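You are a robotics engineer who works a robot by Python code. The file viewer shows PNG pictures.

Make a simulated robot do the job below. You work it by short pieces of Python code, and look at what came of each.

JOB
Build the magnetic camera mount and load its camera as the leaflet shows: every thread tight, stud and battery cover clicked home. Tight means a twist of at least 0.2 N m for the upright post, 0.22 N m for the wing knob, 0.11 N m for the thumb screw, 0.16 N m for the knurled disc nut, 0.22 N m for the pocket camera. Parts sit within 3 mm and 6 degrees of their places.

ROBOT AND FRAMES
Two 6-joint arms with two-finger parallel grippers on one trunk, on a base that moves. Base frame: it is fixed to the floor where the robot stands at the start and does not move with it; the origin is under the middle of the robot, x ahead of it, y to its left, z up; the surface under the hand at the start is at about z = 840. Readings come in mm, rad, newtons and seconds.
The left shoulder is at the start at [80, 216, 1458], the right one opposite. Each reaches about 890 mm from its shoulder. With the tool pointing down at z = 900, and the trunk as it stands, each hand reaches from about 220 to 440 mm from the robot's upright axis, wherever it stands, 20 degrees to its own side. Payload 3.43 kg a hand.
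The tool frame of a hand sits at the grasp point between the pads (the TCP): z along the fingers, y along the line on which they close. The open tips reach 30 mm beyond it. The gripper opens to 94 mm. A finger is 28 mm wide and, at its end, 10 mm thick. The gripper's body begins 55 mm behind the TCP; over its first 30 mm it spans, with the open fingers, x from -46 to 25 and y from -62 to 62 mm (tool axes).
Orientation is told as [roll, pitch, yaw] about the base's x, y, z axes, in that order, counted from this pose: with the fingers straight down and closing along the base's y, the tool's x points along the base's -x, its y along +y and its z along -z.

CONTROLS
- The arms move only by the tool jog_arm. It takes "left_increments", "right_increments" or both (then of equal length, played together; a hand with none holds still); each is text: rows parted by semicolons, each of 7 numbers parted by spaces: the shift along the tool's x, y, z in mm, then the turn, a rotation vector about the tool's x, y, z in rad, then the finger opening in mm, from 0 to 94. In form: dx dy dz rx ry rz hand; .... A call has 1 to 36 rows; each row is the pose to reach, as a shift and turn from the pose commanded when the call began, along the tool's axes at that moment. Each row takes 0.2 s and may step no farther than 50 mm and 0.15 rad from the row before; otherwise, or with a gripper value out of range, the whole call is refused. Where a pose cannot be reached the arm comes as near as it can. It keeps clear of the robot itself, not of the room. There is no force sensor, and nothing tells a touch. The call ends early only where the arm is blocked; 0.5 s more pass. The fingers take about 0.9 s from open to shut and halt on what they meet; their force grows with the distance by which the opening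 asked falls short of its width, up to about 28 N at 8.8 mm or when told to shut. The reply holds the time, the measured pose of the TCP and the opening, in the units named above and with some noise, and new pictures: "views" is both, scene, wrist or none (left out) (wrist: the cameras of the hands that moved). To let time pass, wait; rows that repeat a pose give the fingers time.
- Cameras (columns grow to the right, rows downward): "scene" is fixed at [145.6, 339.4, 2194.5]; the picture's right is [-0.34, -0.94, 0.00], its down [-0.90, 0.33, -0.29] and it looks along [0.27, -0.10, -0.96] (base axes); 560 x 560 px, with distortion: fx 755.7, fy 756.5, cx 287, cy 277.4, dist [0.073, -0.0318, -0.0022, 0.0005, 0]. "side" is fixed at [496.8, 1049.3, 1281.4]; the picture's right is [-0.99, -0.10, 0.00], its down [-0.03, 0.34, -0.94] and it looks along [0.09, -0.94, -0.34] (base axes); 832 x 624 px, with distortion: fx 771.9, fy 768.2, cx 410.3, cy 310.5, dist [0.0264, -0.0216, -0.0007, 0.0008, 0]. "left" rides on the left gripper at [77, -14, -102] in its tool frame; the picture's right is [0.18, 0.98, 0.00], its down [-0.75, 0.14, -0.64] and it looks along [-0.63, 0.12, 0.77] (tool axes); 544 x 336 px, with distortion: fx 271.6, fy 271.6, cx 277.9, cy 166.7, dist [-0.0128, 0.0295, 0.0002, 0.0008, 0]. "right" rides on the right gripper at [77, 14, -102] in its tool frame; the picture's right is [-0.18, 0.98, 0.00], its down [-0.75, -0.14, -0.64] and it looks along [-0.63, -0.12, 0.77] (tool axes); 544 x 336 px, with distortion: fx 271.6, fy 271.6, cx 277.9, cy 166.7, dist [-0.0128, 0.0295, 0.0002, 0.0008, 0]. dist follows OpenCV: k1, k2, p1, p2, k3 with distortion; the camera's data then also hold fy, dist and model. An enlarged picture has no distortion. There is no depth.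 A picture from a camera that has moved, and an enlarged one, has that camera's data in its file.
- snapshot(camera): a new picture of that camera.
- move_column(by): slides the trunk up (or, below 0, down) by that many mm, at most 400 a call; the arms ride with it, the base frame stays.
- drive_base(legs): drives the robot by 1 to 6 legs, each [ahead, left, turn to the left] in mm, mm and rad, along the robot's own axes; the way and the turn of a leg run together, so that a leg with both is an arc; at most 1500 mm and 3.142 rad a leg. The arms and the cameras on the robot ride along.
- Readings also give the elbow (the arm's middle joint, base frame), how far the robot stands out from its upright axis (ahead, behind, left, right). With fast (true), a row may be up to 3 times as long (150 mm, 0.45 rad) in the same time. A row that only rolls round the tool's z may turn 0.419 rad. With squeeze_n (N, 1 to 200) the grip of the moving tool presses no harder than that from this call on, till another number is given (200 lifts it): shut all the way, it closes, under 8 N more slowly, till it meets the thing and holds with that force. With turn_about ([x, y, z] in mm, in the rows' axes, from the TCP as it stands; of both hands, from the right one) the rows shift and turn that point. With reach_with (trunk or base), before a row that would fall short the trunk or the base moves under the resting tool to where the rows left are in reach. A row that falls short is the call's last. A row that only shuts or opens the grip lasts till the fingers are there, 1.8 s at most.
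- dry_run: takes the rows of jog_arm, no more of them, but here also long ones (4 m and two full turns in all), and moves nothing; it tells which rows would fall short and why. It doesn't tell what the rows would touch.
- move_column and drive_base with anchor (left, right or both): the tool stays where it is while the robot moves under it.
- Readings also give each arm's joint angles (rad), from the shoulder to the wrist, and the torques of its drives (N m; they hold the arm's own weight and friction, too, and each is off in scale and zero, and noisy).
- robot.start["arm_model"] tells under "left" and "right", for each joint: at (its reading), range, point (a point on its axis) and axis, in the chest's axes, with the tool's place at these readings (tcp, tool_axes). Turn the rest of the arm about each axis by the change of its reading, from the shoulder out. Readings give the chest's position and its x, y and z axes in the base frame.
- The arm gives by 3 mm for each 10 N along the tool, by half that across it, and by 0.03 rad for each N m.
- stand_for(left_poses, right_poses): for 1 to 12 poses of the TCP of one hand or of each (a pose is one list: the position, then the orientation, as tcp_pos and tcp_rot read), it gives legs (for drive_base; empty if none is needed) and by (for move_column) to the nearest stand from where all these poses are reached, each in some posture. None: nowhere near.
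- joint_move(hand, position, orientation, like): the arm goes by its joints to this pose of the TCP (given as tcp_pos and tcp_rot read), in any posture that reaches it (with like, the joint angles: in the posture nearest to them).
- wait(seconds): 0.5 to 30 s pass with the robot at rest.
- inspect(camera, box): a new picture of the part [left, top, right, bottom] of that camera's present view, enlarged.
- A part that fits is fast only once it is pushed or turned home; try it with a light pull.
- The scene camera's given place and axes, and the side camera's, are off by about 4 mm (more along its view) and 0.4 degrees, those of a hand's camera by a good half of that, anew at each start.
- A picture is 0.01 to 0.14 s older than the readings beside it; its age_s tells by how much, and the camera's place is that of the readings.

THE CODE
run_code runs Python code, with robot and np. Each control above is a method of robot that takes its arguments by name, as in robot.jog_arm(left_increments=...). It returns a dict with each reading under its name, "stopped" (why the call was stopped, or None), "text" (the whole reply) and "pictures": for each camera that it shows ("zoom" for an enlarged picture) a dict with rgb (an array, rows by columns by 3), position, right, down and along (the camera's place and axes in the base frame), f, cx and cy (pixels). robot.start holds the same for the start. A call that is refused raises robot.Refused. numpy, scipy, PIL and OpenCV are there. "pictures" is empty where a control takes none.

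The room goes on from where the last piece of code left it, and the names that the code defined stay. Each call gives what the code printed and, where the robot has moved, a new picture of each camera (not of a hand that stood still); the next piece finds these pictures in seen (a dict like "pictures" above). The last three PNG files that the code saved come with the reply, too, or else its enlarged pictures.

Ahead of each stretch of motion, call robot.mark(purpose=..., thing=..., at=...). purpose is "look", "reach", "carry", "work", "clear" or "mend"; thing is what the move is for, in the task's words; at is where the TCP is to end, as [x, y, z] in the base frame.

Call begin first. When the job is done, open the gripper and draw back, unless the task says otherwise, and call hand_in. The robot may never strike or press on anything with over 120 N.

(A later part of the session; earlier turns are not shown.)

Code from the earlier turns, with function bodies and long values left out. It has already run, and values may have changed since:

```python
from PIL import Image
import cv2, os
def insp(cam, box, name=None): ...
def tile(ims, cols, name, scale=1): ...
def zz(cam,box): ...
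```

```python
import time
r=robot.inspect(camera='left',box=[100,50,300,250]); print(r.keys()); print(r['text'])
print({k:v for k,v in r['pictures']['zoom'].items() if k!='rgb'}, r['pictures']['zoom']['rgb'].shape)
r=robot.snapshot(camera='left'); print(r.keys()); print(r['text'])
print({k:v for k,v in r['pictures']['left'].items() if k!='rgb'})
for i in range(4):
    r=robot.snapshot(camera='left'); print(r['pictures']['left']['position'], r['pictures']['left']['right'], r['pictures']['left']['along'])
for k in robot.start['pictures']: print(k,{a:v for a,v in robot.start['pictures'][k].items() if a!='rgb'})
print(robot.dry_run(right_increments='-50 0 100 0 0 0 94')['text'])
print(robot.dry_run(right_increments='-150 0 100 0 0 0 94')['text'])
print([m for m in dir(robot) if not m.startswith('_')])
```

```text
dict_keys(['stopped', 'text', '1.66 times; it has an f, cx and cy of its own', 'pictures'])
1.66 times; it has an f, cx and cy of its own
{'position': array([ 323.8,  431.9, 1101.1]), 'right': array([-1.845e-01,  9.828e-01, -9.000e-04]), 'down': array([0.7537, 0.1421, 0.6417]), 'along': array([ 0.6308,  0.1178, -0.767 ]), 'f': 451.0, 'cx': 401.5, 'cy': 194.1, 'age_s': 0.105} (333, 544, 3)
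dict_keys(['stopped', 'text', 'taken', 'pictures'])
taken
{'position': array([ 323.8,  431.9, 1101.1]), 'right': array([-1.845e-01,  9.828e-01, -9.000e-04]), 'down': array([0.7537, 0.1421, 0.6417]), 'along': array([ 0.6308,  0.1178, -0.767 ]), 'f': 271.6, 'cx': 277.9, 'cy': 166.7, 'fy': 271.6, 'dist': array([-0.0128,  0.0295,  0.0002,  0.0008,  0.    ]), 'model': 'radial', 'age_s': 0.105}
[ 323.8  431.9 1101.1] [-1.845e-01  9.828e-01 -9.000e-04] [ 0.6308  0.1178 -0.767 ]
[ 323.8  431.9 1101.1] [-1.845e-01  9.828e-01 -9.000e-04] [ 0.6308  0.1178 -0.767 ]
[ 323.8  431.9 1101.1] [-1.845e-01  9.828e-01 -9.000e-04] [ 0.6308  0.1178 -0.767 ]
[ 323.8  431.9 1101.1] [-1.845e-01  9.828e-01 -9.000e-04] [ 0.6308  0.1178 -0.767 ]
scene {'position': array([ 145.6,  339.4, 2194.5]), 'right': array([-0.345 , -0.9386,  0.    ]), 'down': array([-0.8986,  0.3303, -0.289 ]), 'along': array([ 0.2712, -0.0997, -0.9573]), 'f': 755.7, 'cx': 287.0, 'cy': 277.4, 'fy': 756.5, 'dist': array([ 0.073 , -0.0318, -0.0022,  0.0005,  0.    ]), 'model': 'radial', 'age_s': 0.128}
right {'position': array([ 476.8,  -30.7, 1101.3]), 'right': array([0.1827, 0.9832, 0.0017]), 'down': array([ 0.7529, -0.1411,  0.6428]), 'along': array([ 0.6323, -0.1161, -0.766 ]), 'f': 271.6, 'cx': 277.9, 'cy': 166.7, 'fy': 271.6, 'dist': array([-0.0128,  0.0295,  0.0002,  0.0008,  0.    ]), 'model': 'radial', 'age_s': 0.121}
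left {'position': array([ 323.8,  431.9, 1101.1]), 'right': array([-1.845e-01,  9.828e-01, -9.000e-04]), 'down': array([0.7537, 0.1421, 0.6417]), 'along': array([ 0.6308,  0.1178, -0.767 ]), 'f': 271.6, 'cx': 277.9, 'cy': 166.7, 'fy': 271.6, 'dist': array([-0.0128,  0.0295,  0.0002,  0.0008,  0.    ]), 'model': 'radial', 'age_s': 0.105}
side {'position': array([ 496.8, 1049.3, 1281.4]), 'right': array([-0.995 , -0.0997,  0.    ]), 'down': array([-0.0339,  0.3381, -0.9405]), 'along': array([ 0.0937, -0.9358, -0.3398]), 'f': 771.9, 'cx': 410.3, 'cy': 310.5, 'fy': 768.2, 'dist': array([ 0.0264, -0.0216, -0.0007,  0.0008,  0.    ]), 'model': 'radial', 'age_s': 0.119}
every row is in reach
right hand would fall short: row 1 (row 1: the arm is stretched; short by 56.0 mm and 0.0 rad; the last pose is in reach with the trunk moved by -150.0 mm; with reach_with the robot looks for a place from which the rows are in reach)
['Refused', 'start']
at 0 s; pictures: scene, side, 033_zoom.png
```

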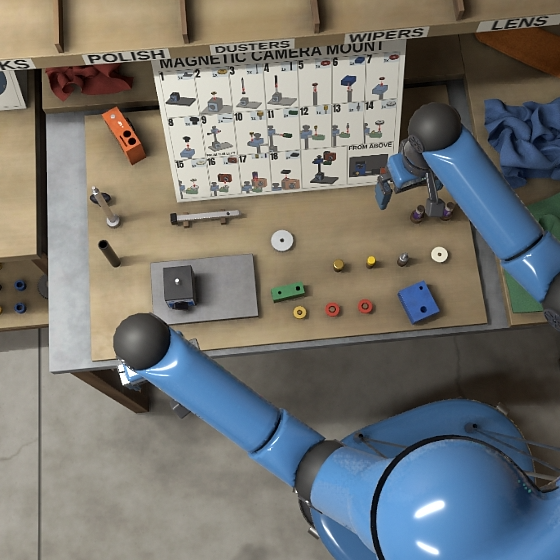

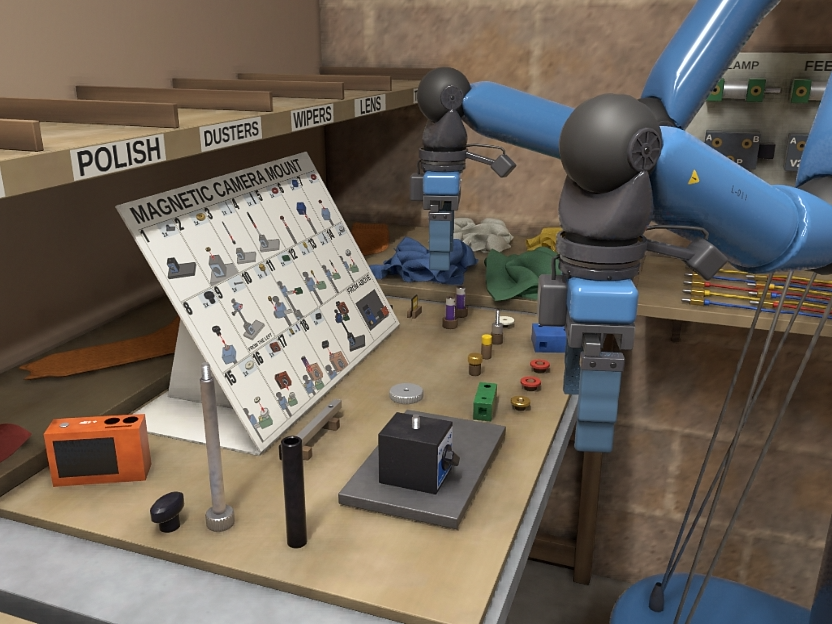

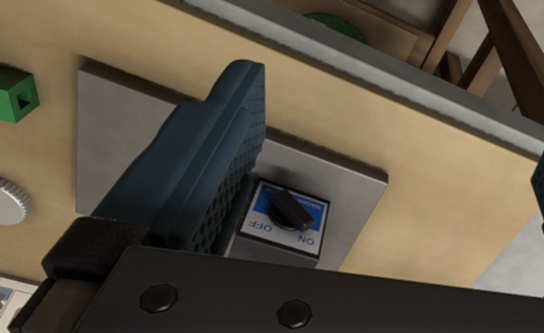

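```python
from scipy.spatial.transform import Rotation as Rot
from scipy.optimize import least_squares
np.set_printoptions(precision=2,suppress=True,linewidth=160)
CORR={'scene':np.zeros(6),'side':np.zeros(6),'left':np.zeros(6),'right':np.zeros(6)}
def Z(cam,box):
    p=dict(robot.inspect(camera=cam,box=[float(b) for b in box])['pictures']['zoom']); p['cam']=cam; return p
def orth(M):
    u,s,vt=np.linalg.svd(M); return u@vt
def pose(p,corr=None):
    c=(CORR if corr is None else corr)[p['cam']]
    if '_R' not in p: p['_R']=orth(np.array([p['right'],p['down'],p['along']]).T)
    R=p['_R']
    return np.array(p['position'])+R@c[:3], R@Rot.from_rotvec(c[3:]).as_matrix()
def ray(p,u,v,corr=None):
    o,R=pose(p,corr); d=R@np.array([(u-p['cx'])/p['f'],(v-p['cy'])/p['f'],1]); return o,d/np.linalg.norm(d)
def proj(p,X,corr=None):
    o,R=pose(p,corr); Y=(np.asarray(X,float)-o)@R
    return np.stack([Y[...,0]/Y[...,2]*p['f']+p['cx'],Y[...,1]/Y[...,2]*p['f']+p['cy']],-1)
def tri(obs,corr=None):
    A=np.zeros((3,3));b=np.zeros(3);rs=[ray(p,u,v,corr) for p,u,v in obs]
    for o,d in rs:
        M=np.eye(3)-np.outer(d,d);A+=M;b+=M@o
    X=np.linalg.solve(A,b)
    return X,[float(np.linalg.norm(np.cross(X-o,d))) for o,d in rs]
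def onz(p,u,v,z):
    o,d=ray(p,u,v); return o+d*(z-o[2])/d[2]
SA=[Z('scene',b) for b in [[80,180,173,273],[140,245,233,338],[255,230,348,323],[350,235,443,328]]]
SB=[Z('scene',b) for b in [[160,175,253,268],[80,90,173,183],[385,175,478,268]]]
DA=[Z('side',b) for b in [[30,390,170,500],[130,440,270,550],[250,380,390,490],[350,390,490,500]]]
DB=[Z('side',b) for b in [[450,320,590,430],[390,270,530,380],[150,350,290,460],[230,450,370,560]]]
def s(T,u,v):
    k=int(v//728)*2+int(u//728); return (T[k],(u%728+.5)/1.3-.5,(v%728+.5)/1.3-.5)
def d(T,u,v):
    k=int(v//627)*2+int(u//832); return (T[k],u%832,v%627)
OBS={
'post_top':[s(SA,107,67),d(DB,332,704)],
'sleeve_top':[s(SA,181,505),d(DA,254,972)],
'stud0_top':[s(SA,1016,277),d(DA,1224,773)],
'cube_bl':[s(SA,908,180),d(DA,1012,880)],
'cube_br':[s(SA,1126,159),d(DA,1115,754)],
'cube_fr':[s(SA,1143,411),d(DA,1431,806)],
'cube_fl':[s(SA,921,430),d(DA,1343,937)],
'plate_bl':[s(SA,810,141),d(DB,1467,877)],
'g_bl':[s(SA,125,1187),d(DB,153,470)],
'g_br':[s(SA,366,1131),d(DB,188,354)],
'g_fr':[s(SA,388,1217),d(DB,287,362)],
'g_fl':[s(SA,146,1271),d(DB,258,478)],
'g_h1':[s(SA,193,1217),d(DB,212,444)],
'g_h2':[s(SA,336,1183),d(DB,231,377)],
'brass':[s(SA,349,1371),d(DB,419,456)],
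'red1':[s(SA,605,1347),d(DB,477,345)],
'red2':[s(SA,847,1284),d(DB,529,245)],
'thumb':[s(SA,657,992),d(DB,162,203)],
'pin':[s(SA,898,922),d(DB,229,93)],
'stud':[s(SA,1164,877),d(DB,1463,232)],
'white':[s(SA,1427,879),d(DB,1501,282)],
'b_1':[s(SA,1115,1165),d(DB,503,89)],
'b_2':[s(SA,1306,1082),d(DB,485,19)],
'b_h1':[s(SA,1284,1141),d(DB,532,34)],
'c_1':[s(SB,901,193),d(DA,99,251)],
'c_2':[s(SB,1016,130),d(DA,154,166)],
'c_3':[s(SB,1203,415),d(DA,668,137)],
'c_4':[s(SB,1086,480),d(DA,635,220)],
'c_b4':[s(SB,1134,587),d(DA,672,514)],
'c_b3':[s(SB,1245,523),d(DA,705,424)],
'c_btn':[s(SB,987,206),d(DA,214,197)],
'c_h1':[s(SB,1096,342),d(DA,483,176)],
'c_h2':[s(SB,1133,400),d(DA,587,171)],
'bar_h':[s(SB,534,299),d(DA,476,777)],
'bat1':[s(SB,281,985),d(DB,1194,153)],
'bat2':[s(SB,514,965),d(DB,1253,95)],
}
for k,o in OBS.items():
    X,e=tri(o); print(k,X,np.round(e,2))
Image.fromarray(np.zeros((8,8,3),np.uint8)).save('a.png')
```

```text
post_top [ 733.58  467.22 1016.97] [3.58 3.58]
sleeve_top [656.89 487.6  958.08] [3.5 3.5]
stud0_top [560.23 389.86 935.42] [2.82 2.82]
cube_bl [594.44 406.16 922.25] [3.06 3.06]
cube_br [582.56 358.6  921.76] [2.91 2.91]
cube_fr [525.58 373.44 922.16] [2.51 2.51]
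cube_fl [537.85 421.07 923.03] [2.81 2.81]
plate_bl [630.62 427.68 868.2 ] [3.2 3.2]
g_bl [506.62 237.16 875.7 ] [2.55 2.55]
g_br [500.24 179.97 875.36] [2.44 2.44]
g_fr [478.94 182.54 875.66] [2.48 2.48]
g_fl [485.53 239.59 876.27] [2.88 2.88]
g_h1 [494.52 224.87 876.06] [2.35 2.35]
g_h2 [490.86 190.93 875.48] [2.42 2.42]
brass [450.54 202.69 864.41] [2.22 2.22]
red1 [435.61 144.93 864.06] [2.13 2.13]
red2 [420.68  86.95 863.69] [2.02 2.02]
thumb [507.58 104.72 878.56] [2.48 2.48]
pin [492.59  47.22 883.87] [2.47 2.47]
stud [477.31 -10.38 901.58] [2.03 2.03]
white [465.22 -79.06 862.84] [2.18 2.18]
b_1 [423.53  20.62 876.72] [1.45 1.45]
b_2 [426.15 -28.49 876.89] [1.97 1.97]
b_h1 [414.72 -18.02 877.17] [2.01 2.01]
c_1 [922.3  420.96 913.74] [4.81 4.81]
c_2 [929.33 390.33 913.55] [4.67 4.67]
c_3 [842.02 370.7  913.42] [4.06 4.06]
c_4 [834.78 401.52 913.77] [4.38 4.38]
c_b4 [835.02 401.79 854.8 ] [4.3 4.3]
c_b3 [842.22 371.11 854.36] [4.41 4.41]
c_btn [911.24 402.62 914.9 ] [4.71 4.71]
c_h1 [868.52 388.79 913.85] [4.42 4.42]
c_h2 [850.99 385.02 913.76] [4.36 4.36]
bar_h [671.15 262.   875.24] [3.29 3.29]
bat1 [549.72 -71.12 900.09] [2.69 2.69]
bat2 [ 535.75 -124.49  899.63] [2.6 2.6]
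at 0 s; pictures: a.png
```

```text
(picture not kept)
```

```python
G=[Z('side',[520,330,680,460]),Z('side',[540,230,740,380]),Z('side',[380,180,510,280]),Z('side',[390,60,560,190])]
tile([g['rgb'] for g in G],2,'a.png')
H=[Z('left',[0,60,136,200]),Z('left',[150,130,290,230]),Z('right',[130,20,270,110]),Z('right',[170,95,310,185])]
tile([g['rgb'] for g in H],2,'b.png',1.5)
G2=[Z('scene',[360,130,453,223]),Z('scene',[100,330,193,423])]
tile([g['rgb'] for g in G2],2,'c.png',1.3)
print([g['rgb'].shape for g in G+H])
```

```text
[(627, 832, 3), (627, 832, 3), (627, 832, 3), (627, 832, 3), (333, 544, 3), (333, 544, 3), (333, 544, 3), (333, 544, 3)]
at 0 s; pictures: a.png, b.png, c.png
```

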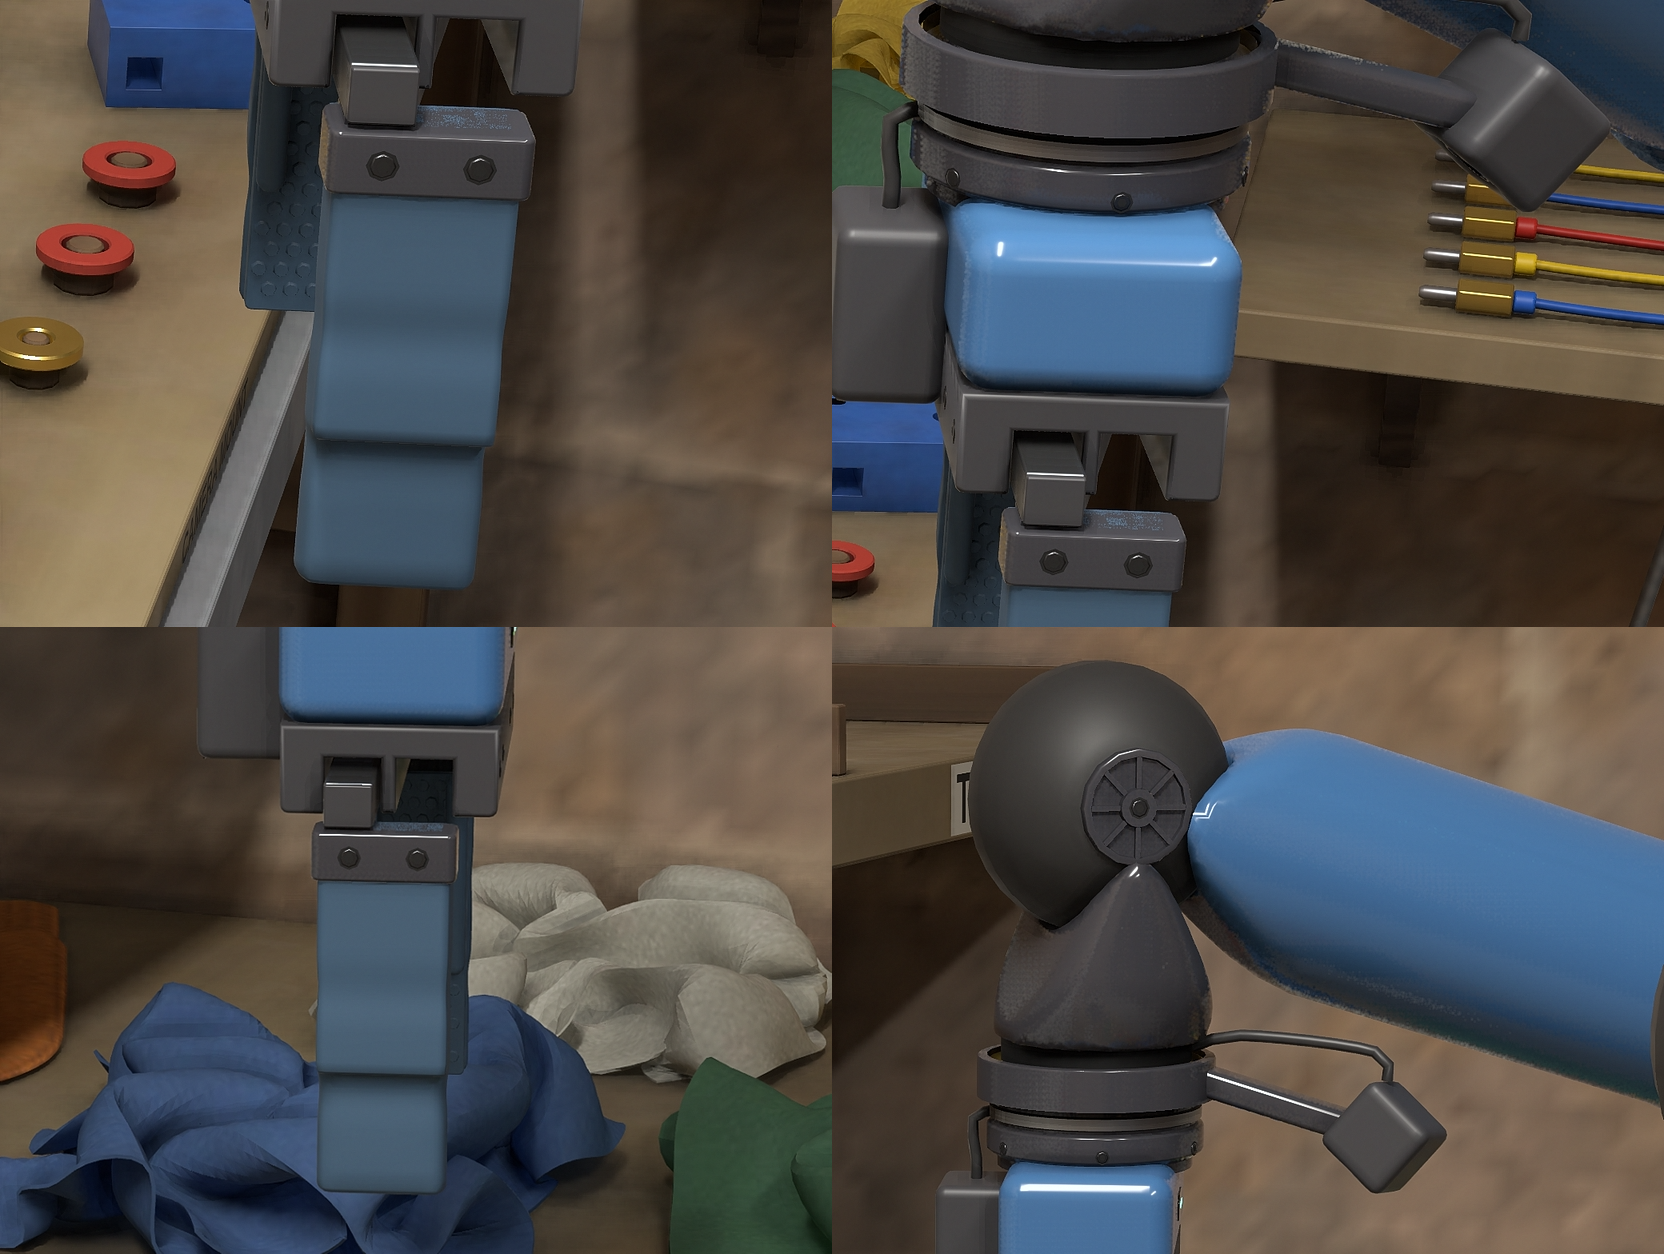

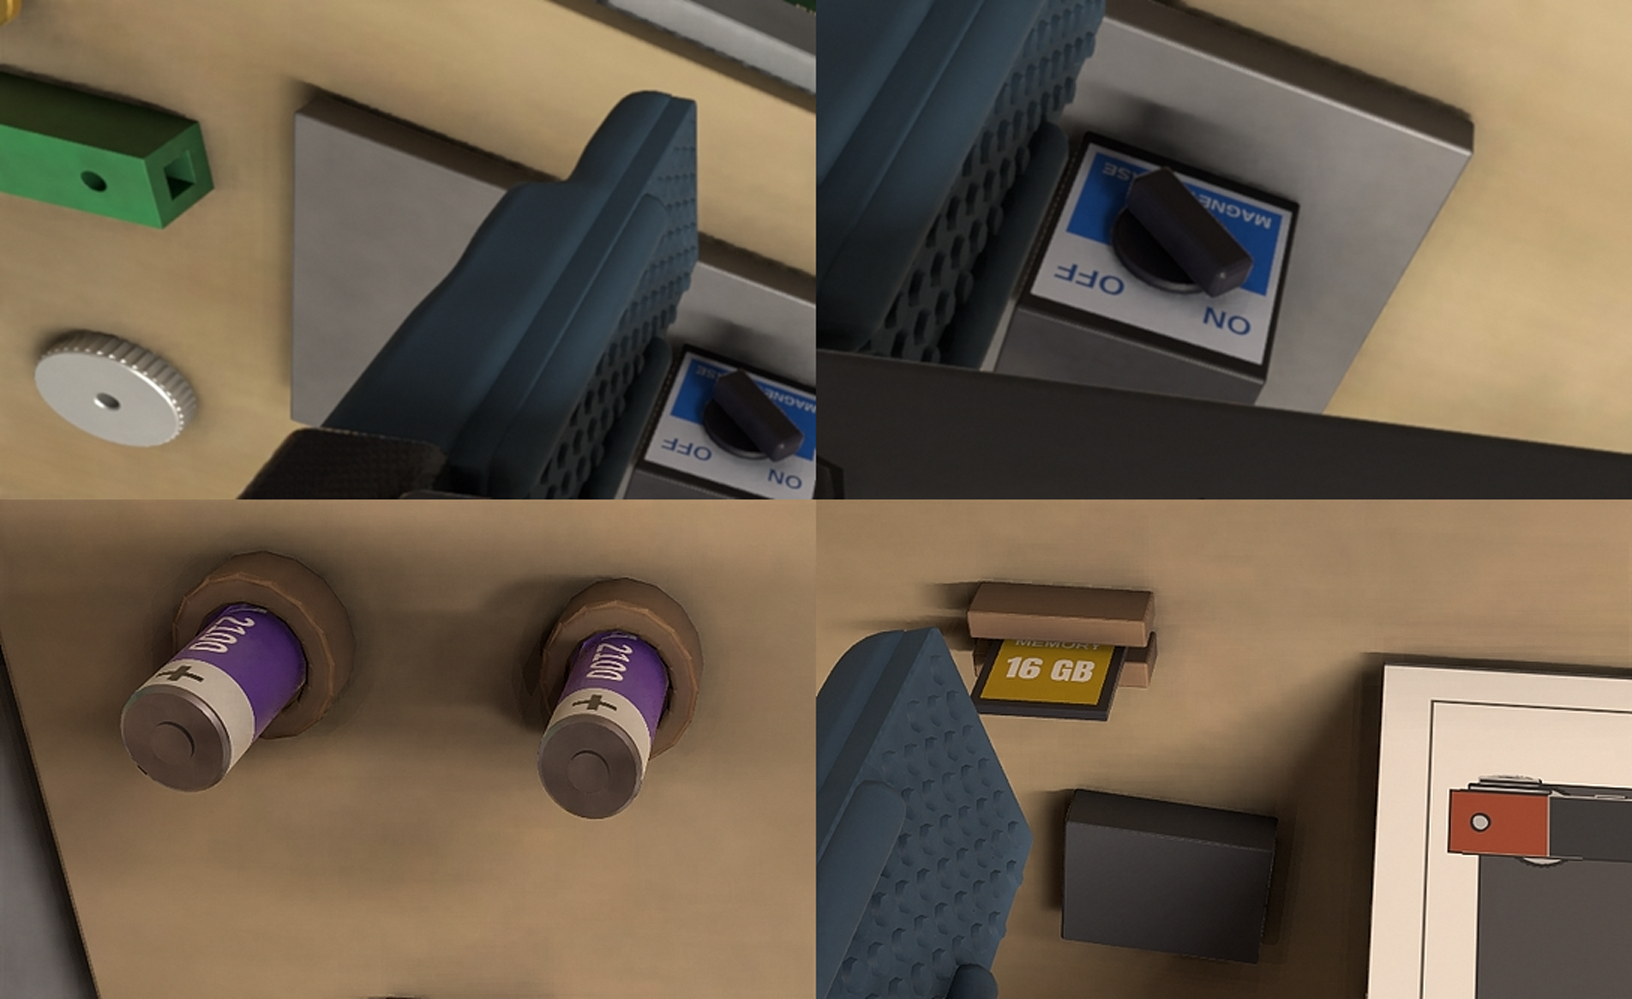

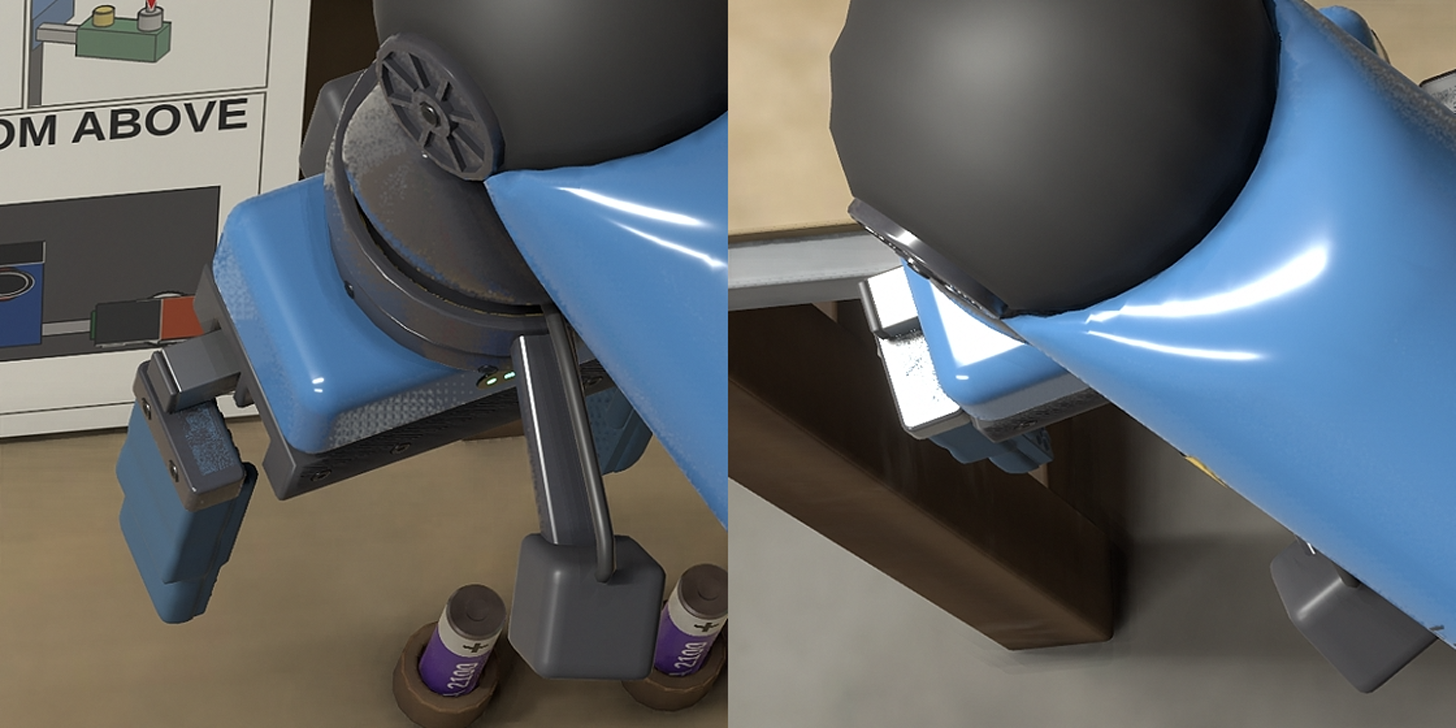

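```python
R0=np.diag([-1.,1,-1])
def rpy2R(r): return Rot.from_euler('xyz',r).as_matrix()@R0
def R2rpy(R): return Rot.from_matrix(R@R0).as_euler('xyz')
def h(T,u,v):
    k=int(v//499.5)*2+int(u//816); return (T[k],(u%816+.5)/1.5-.5,(v%499.5+.5)/1.5-.5)
OBS['g_h1'].append(h(H,93,181)); OBS['g_fl'].append(h(H,145,158)); OBS['g_bl'].append(h(H,163,228))
OBS['disc']=[s(SA,212,807),h(H,107,401)]
OBS['cube_fl'].append(h(H,1264,380)); OBS['cube_fr'].append(h(H,1017,305))
OBS['bat1'].append(h(H,588,772)); OBS['bat2'].append(h(H,172,742))
OBS['plate_fr']=[h(H,296,113),d(DB,334,611)]
OBS['plate_br']=[h(H,293,418),d(DA,1174,740)]
OBS['card_r']=[h(H,971,709),d(DB,1003,139)]
OBS['card_l']=[h(H,1108,715),d(DB,975,166)]
OBS['leaf_r']=[h(H,1385,665),d(DB,907,305)]
TL=(np.array([400.3,446.3,999.8]),R0); TR=(np.array([554.2,-44,1000.1]),R0)
# tool-fixed marks: (name, sign x, sign y, width, tcp pose, obs)
TOBS=[('screw',-1,1,94,TL,d(G,381,164)),('screw',1,1,94,TL,d(G,480,170)),
('screw',-1,1,94,TR,d(G,348,857)),('screw',1,1,94,TR,d(G,417,859)),
('screw',-1,1,94,TR,(G2[0],(147.5)/1.3-.5,408.5/1.3-.5)),('screw',1,1,94,TR,(G2[0],173.5/1.3-.5,470.5/1.3-.5)),
('tip',-1,-1,94,TL,d(G,248,309)),('tip',1,-1,94,TL,h(H,694,101)),('tip',1,-1,94,TR,h(H,935,628)),('tip',-1,-1,94,TR,h(H,1033,835)),('tip',-1,-1,94,TL,h(H,697,252))]
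HUB=[(np.array([554.2,-44,1205.1]),np.array([-0.3403,0.9403,0]),d(G,1139,807)),(np.array([554.2,-44,1205.1]),np.array([-0.3403,0.9403,0]),(G2[0],430.5/1.3-.5,112.5/1.3-.5))]
SAMEZ=[['cube_bl','cube_br','cube_fr','cube_fl'],['g_bl','g_br','g_fr','g_fl','g_h1','g_h2'],['c_1','c_2','c_3','c_4','c_h1','c_h2'],['red1','red2'],['bat1','bat2'],['plate_bl','plate_fr','plate_br']]
CAMS=['scene','side','left','right']
TP={'screw':np.array([7.5,14,-42.]),'tip':np.array([13,0,30.])}
def mmres(p,X,u,v,corr):
    o,dd=ray(p,u,v,corr); R=pose(p,corr)[1]; e=(X-o)-dd*((X-o)@dd); return (e@R)[:2]
def BA(verbose=True):
    global PT
    names=list(OBS); X0=np.array([tri(OBS[k])[0] for k in names])
    x0=np.concatenate([CORR[c] for c in CAMS]+[TP['screw'],TP['tip'],[50.],X0.ravel()])
    def f(x,show=False):
        corr={c:x[6*i:6*i+6] for i,c in enumerate(CAMS)}; tp={'screw':x[24:27],'tip':x[27:30]}; hub=x[30]; X=dict(zip(names,x[31:].reshape(-1,3)))
        r=[]
        for c in CAMS:
            k=1 if c in('scene','side') else .55
            r+=list(corr[c][:3]/(k*np.array([3,3,5])))+list(corr[c][3:]/(k*0.006))
        r+=list((tp['tip']-[13.5,0,30])/[1,.5,.4])
        for k in names:
            for p,u,v in OBS[k]:
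                e=mmres(p,X[k],u,v,corr); r+=list(e/(.35 if p['cam'] in('scene','side') else .6))
                if show and np.abs(e).max()>.6: print(k,p['cam'],e)
        for n,sx,sy,w,T,(p,u,v) in TOBS:
            t=tp[n]; Xw=T[0]+T[1]@np.array([sx*t[0],sy*(w/2+t[1]),t[2]]); e=mmres(p,Xw,u,v,corr); r+=list(e/.6)
            if show and np.abs(e).max()>.6: print(n,sx,sy,p['cam'],e)
        for c0,ax,(p,u,v) in HUB:
            e=mmres(p,c0+ax*hub,u,v,corr); r+=list(e/.7)
            if show: print('hub',e)
        for g in SAMEZ:
            z=np.array([X[k][2] for k in g]); r+=list((z-z.mean())/.3)
        return np.array(r)
    S=least_squares(f,x0,loss='soft_l1',x_scale='jac'); x=S.x
    if verbose: f(x,True)
    for i,c in enumerate(CAMS): CORR[c]=x[6*i:6*i+6].copy(); print(c,CORR[c][:3],np.degrees(CORR[c][3:]))
    TP['screw']=x[24:27];TP['tip']=x[27:30]; print(TP,x[30])
    PT=dict(zip(names,x[31:].reshape(-1,3)))
BA()
for k in PT: print(k,PT[k])
```

```text
g_fl scene [0.09 0.71]
b_1 scene [-0.06 -0.61]
plate_fr left [ 0.64 -0.26]
hub [-0.04 -0.03]
hub [0.19 0.28]
scene [ 1.31  1.38 -5.7 ] [-0.31  0.21 -0.09]
side [ 3.44  0.49 -8.72] [0.17 0.1  0.01]
left [-1.05 -0.91 -1.88] [-0.01 -0.12 -0.15]
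right [ 1.62 -0.61 -2.06] [0.06 0.03 0.04]
{'screw': array([  7.56,  16.83, -48.78]), 'tip': array([13.22,  0.09, 30.04])} 38.0371379613022
post_top [ 727.93  465.93 1016.03]
sleeve_top [650.79 485.9  956.11]
stud0_top [553.03 387.36 933.99]
cube_bl [587.51 403.84 920.64]
cube_br [575.4  356.09 920.61]
cube_fr [518.06 370.87 920.75]
cube_fl [530.57 418.54 920.87]
plate_bl [624.03 425.35 865.35]
g_bl [498.56 233.97 874.89]
g_br [492.07 176.58 874.95]
g_fr [470.64 179.03 875.04]
g_fl [477.18 236.35 875.04]
g_h1 [486.39 221.46 875.06]
g_h2 [482.64 187.53 874.96]
brass [442.01 199.18 863.61]
red1 [426.91 141.27 863.73]
red2 [411.82  83.13 863.75]
thumb [499.38 101.17 878.64]
pin [484.22  43.58 884.42]
stud [468.82 -14.03 902.73]
white [456.49 -83.01 863.99]
b_1 [414.67  16.73 877.49]
b_2 [417.27 -32.4  877.91]
b_h1 [405.77 -21.94 878.12]
c_1 [917.04 420.01 912.17]
c_2 [923.96 389.26 912.18]
c_3 [836.34 369.18 912.14]
c_4 [829.25 400.08 912.17]
c_b4 [829.45 400.15 852.49]
c_b3 [836.56 369.36 852.28]
c_btn [905.91 401.53 913.4 ]
c_h1 [863.11 387.4  912.24]
c_h2 [845.48 383.56 912.21]
bar_h [664.33 259.24 874.05]
bat1 [541.58 -74.76 901.48]
bat2 [ 527.47 -128.03  901.45]
disc [583.73 181.3  861.87]
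plate_fr [461.57 273.24 865.25]
plate_br [576.51 242.43 865.33]
card_r [ 598.8  -131.82  884.59]
card_l [ 604.73 -109.51  883.77]
leaf_r [619.12 -64.41 858.12]
at 0 s; pictures: none, as the robot has not moved
```

```python
from scipy.ndimage import map_coordinates, gaussian_filter
HD=np.radians(-14.55)
U=np.array([np.cos(HD),np.sin(HD),0]); V=np.array([-np.sin(HD),np.cos(HD),0]); EZ=np.array([0,0,1.])
def uvz(X): X=np.asarray(X,float); return np.stack([X@U,X@V,X[...,2]],-1)
def W(u,v,z): return u*U+v*V+z*EZ
FULL={k:dict(robot.start['pictures'][k],cam=k) for k in CAMS}
def zoomat(cam,X,size_mm=None,px=None):
    """enlarged picture round the 3D point X"""
    p=FULL[cam]
    if cam in('left','right'):
        p=dict(robot.snapshot(camera=cam)['pictures'][cam],cam=cam); FULL[cam]=p
    o,R=pose(p); Y=(np.asarray(X)-o)@R; x,y=Y[:2]/Y[2]; k1,k2,p1,p2,_=p['dist']; r2=x*x+y*y; g=1+k1*r2+k2*r2*r2
    u=(x*g+2*p1*x*y+p2*(r2+2*x*x))*p['f']+p['cx']; v=(y*g+p1*(r2+2*y*y)+2*p2*x*y)*p['fy']+p['cy']
    Hh,Ww=p['rgb'].shape[:2]
    hh=Hh/6 if size_mm is None else max(Hh/6,size_mm*p['f']/Y[2])
    hh=min(hh,Hh); ww=hh*Ww/Hh
    l=np.clip(u-ww/2,0,Ww-ww); t=np.clip(v-hh/2,0,Hh-hh)
    return Z(cam,[l,t,l+ww,t+hh])
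def basis(a):
    a=np.asarray(a,float);a=a/np.linalg.norm(a); e=np.cross([0,1.,0] if abs(a[1])<.9 else [1.,0,0],a); e/=np.linalg.norm(e); return e,np.cross(a,e),a
def circ(c,r,o,a=EZ,part='all',n=40,rng=None):
    e1,e2,a=basis(a); dd=o-c; ph=np.arctan2(dd@e2,dd@e1)
    lo,hi={'all':(-np.pi,np.pi*(1-2/n)),'near':(-1.4,1.4),'far':(np.pi-1.4,np.pi+1.4)}[part] if rng is None else np.radians(rng)
    t=ph+np.linspace(lo,hi,n)[:,None]
    return c+r*(np.cos(t)*e1+np.sin(t)*e2), -np.sin(t)*e1+np.cos(t)*e2
def sil(c,r,h0,h1,o,a=EZ,n=12,sides=(1,-1)):
    e1,e2,a=basis(a); dd=o-c; dd=dd-a*(dd@a); L=np.linalg.norm(dd); dd/=L; e=np.cross(a,dd); ca=r/L; sa=np.sqrt(1-ca*ca)
    hs=np.linspace(h0,h1,n)[:,None]
    P=np.concatenate([c+r*(ca*dd+sg*sa*e)+hs*a for sg in sides]); return P,np.tile(a,(len(P),1))
def seg(A,B,n=12,t0=.08,t1=.92):
    A=np.asarray(A,float);B=np.asarray(B,float); t=np.linspace(t0,t1,n)[:,None]; return A+(B-A)*t,np.tile((B-A)/np.linalg.norm(B-A),(n,1))
def cat(*L): return np.concatenate([l[0] for l in L]),np.concatenate([l[1] for l in L])
def edges(p,P,T,srch):
    if '_g' not in p: p['_g']=gaussian_filter(np.sqrt(p['rgb'].astype(float)+4)*12,(.8,.8,0))
    q=proj(p,P); t=proj(p,P+T*.1)-q; t/=np.linalg.norm(t,axis=1)[:,None]; n=np.stack([-t[:,1],t[:,0]],1)
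    sc=p['f']/np.median((P-pose(p)[0])@pose(p)[1][:,2]); S=max(2.5,srch*sc)
    ss=np.arange(-S-1,S+1.01,.25); prof=0
    for k in(-1.5,0,1.5):
        xy=q[:,None]+n[:,None]*ss[None,:,None]+t[:,None]*k
        prof=prof+np.stack([map_coordinates(p['_g'][...,c],[xy[...,1],xy[...,0]],order=1,mode='nearest') for c in range(3)],-1)/3
    g=np.linalg.norm(prof[:,8:]-prof[:,:-8],axis=-1); s2=ss[4:-4]
    gw=g*np.exp(-.5*(s2/S)**2); i=gw.argmax(1); gm=g[np.arange(len(i)),i]
    # refine at the nearest peak
    off=np.zeros(len(i))
    for j in range(len(i)):
        a,b=max(0,i[j]-4),min(len(s2),i[j]+5); w=np.maximum(g[j,a:b]-.6*gm[j],0)+1e-9; off[j]=(w*s2[a:b]).sum()/w.sum()
    Hh,Ww=p['rgb'].shape[:2]
    ok=(gm>3)&(q[:,0]>2)&(q[:,0]<Ww-3)&(q[:,1]>2)&(q[:,1]<Hh-3)&(i>0)&(i<len(s2)-1)
    return q+n*off[:,None],n,ok*np.minimum(1,gm/12),sc
def fit(items,x0,sig=None,srch=(2,1,.6,.4),prior=None):
    """items: list of (pic, model(x,o)->(P,T))"""
    x0=np.array(x0,float); x=x0.copy(); sig=np.ones(len(x))*5 if sig is None else np.array(sig,float)
    for sr in srch:
        E=[edges(p,*m(x,pose(p)[0]),sr) for p,m in items]
        def f(y):
            r=[((proj(p,m(y,pose(p)[0])[0])-e[0])*e[1]).sum(1)/e[3]*e[2]/(.15 if sr<.7 else .3*sr) for (p,m),e in zip(items,E)]
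            return np.concatenate(r)
        def ff(y):
            r=f(y); r=np.sign(r)*np.sqrt(np.log1p(r*r)); return np.concatenate([r,(y-x0)/sig])
        x=least_squares(ff,x,x_scale=sig,diff_step=None).x
    r=f(x)*.15; fit.rms=float(np.sqrt(np.mean(r**2))); fit.n=int(sum((e[2]>0).sum() for e in E)),len(r)
    return x
def draw(p,P=None,center=None,half=None,out=560,col=(0,255,0)):
    im=p['rgb']; Hh,Ww=im.shape[:2]
    q=proj(p,P) if P is not None else np.zeros((0,2))
    c=proj(p,center) if center is not None else (q.min(0)+q.max(0))/2
    if half is None: half=np.abs(q-c).max()*1.3+8
    k=out/(2*half); M=np.array([[k,0,out/2-k*c[0]],[0,k,out/2-k*c[1]]])
    o=cv2.warpAffine(im,M,(out,out),flags=cv2.INTER_CUBIC)
    for a in q:
        b=M@[a[0],a[1],1]; cv2.circle(o,(int(round(b[0]*16)),int(round(b[1]*16))),16,col,-1,cv2.LINE_AA,4)
    draw.M=M
    return o
def show(items,x,out=420): return [draw(p,m(x,pose(p)[0])[0],out=out) for p,m in items]
ims=[];FIT={}
# washers: x,y,z top, R, r, t
for k,R,r,t in [('brass',12,4.3,3),('red1',13,6.3,3),('red2',13,6.3,3),('white',15,3.4,3),('disc',20,3.3,9)]:
    X=PT[k].copy()
    m1=lambda x,o: cat(circ(x[:3],x[3],o,part='far'),circ(x[:3]-EZ*x[5],x[3],o,part='near'),circ(x[:3],x[4],o,n=20))
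    it=[(zoomat('scene',X),m1),(zoomat('side',X),m1)]
    if k=='disc': X[2]=862
    x=fit(it,[*X,R,r,t]); print(k,x,uvz(x[:3]),fit.rms); ims+=show(it,x,330); FIT[k]=x
tile(ims,4,'a.png')
```

```text
brass [442.19 199.15 864.2   11.19   4.82   4.15] [377.97 303.85 864.2 ] 0.20833787183194977
red1 [426.98 141.26 863.84  12.84   6.32   3.15] [377.8  244.   863.84] 0.1304417001258289
red2 [411.94  83.29 863.93  12.81   6.35   3.2 ] [377.81 184.11 863.93] 0.12954836383440846
white [456.3  -83.06 864.15  14.73   3.41   3.27] [462.53  34.24 864.15] 0.18012491124208288
disc [583.48 181.69 862.    20.68   3.41   9.25] [519.12 322.44 862.  ] 0.18345714276033054
at 0 s; pictures: a.png
```

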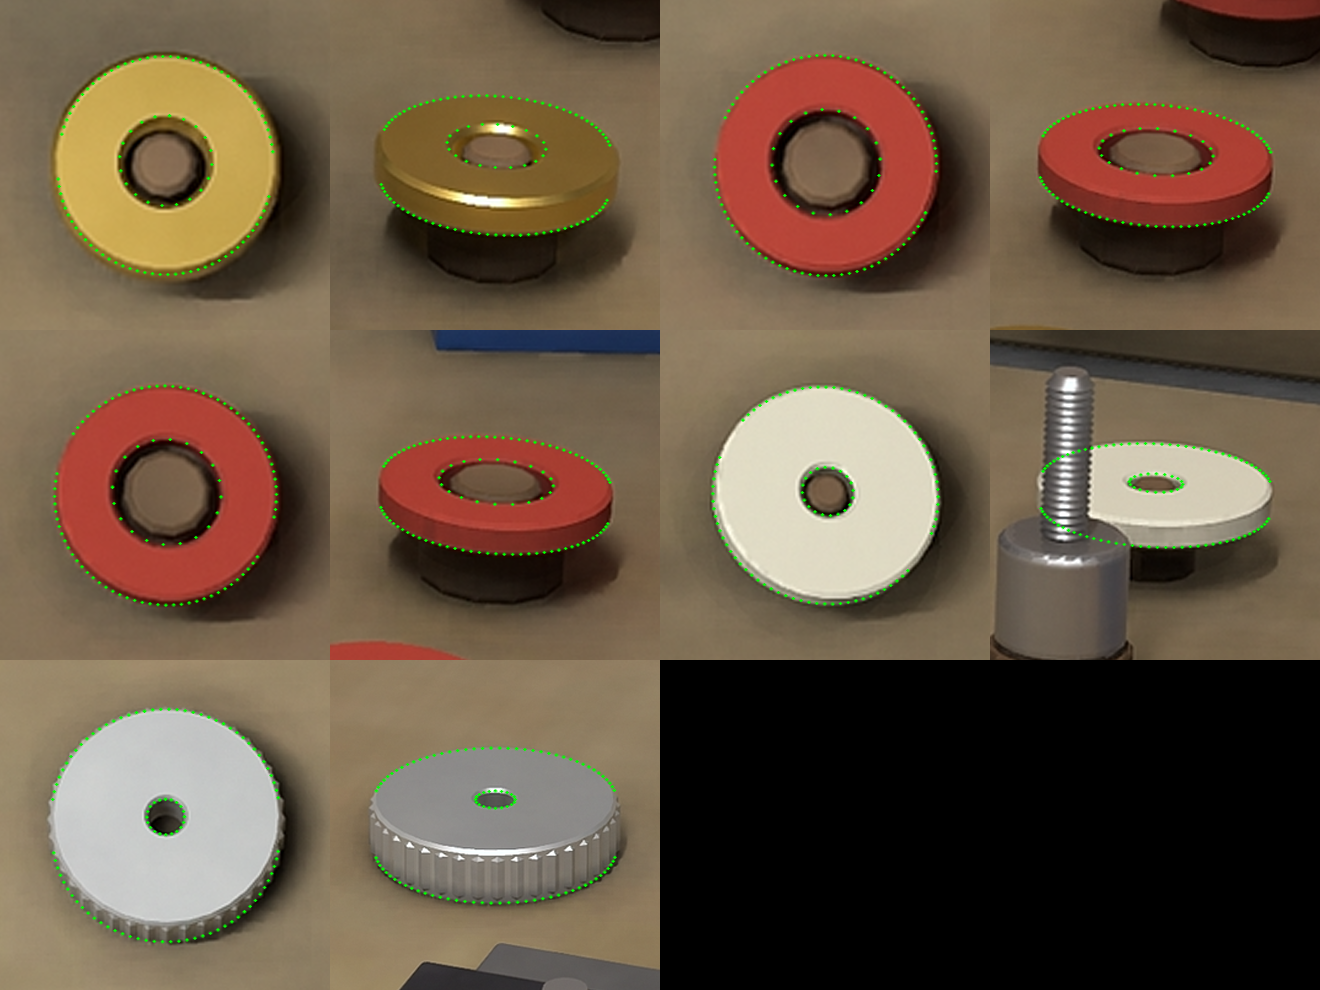

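```python
ZT=852.6
ims=[]
def cylfit(name,xy,r,z0,z1,cams=('scene','side'),size=None,top=None,ztop=None,srch=(1.5,.8,.5,.4)):
    m=lambda x,o: sil(np.array([x[0],x[1],0]),x[2],z0,z1,o,n=16)
    c=np.array([xy[0],xy[1],(z0+z1)/2])
    it=[(zoomat(cm,c,size),m) for cm in cams]
    x=fit(it,[xy[0],xy[1],r],srch=srch); print(name,x,uvz(np.array([x[0],x[1],0]))[:2],round(fit.rms,2),fit.n); FIT[name]=x
    return show(it,x,330)
ims+=cylfit('rod',PT['post_top'],6,880,995,size=150)
ims+=cylfit('foot',PT['post_top'],12,855,864)
ims+=cylfit('sleeve',PT['sleeve_top'],8,857,950,size=130)
ims+=cylfit('stud0',PT['stud0_top'],4,922,931)
ims+=cylfit('pin',PT['pin'],7,874,882)
ims+=cylfit('thumb',PT['thumb'],9.5,871,877)
ims+=cylfit('studbody',PT['stud'],8,870,880)
ims+=cylfit('bat1',PT['bat1'],7,872,899)
tile(ims,4,'a.png')
# height rulers in the side view
def ruler(p,xy,z0,z1,r=0,out=560,step=5):
    o=pose(p)[0]; c=np.array([xy[0],xy[1],0.]); dd=o-c; dd[2]=0; dd/=np.linalg.norm(dd); e=np.cross(EZ,dd)
    P=np.array([c+EZ*z0-e*10,c+EZ*z1+e*10]); im=draw(p,P,out=out); M=draw.M
    for z in np.arange(np.ceil(z0/step)*step,z1+.1,step):
        q=proj(p,c+EZ*z+dd*r); b=M@[*q,1]; cv2.line(im,(int(b[0])-4,int(round(b[1]))),(int(b[0])+4,int(round(b[1]))),(255,0,0),1); cv2.putText(im,'%d'%z,(int(b[0])+70,int(b[1])+4),0,.4,(255,255,255),1)
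    return im
ims=[]
for k,z0,z1,r in [('post_top',995,1020,4),('post_top',850,875,12),('stud0_top',915,940,4),('pin',850,890,7),('thumb',850,885,8),('stud',850,905,8)]:
    ims.append(ruler(zoomat('side',[*PT[k][:2],(z0+z1)/2]),PT[k],z0,z1,r,out=500))
tile(ims,3,'b.png')
```

```text
rod [728.39 465.86   5.94] [587.99 633.91] 0.11 (64, 64)
foot [727.73 465.81  11.5 ] [587.37 633.7 ] 0.17 (59, 64)
sleeve [650.93 486.08   8.87] [507.94 634.03] 0.09 (64, 64)
stud0 [552.92 387.38   3.91] [437.87 513.86] 0.04 (63, 64)
pin [484.24  43.68   6.91] [457.74 163.93] 0.08 (64, 64)
thumb [500.08 100.69   9.28] [458.75 223.09] 0.1 (58, 64)
studbody [469.14 -14.45   7.93] [457.72 103.87] 0.14 (64, 64)
bat1 [541.32 -74.44   7.08] [542.66  63.94] 0.14 (62, 64)
at 0 s; pictures: a.png, b.png
```

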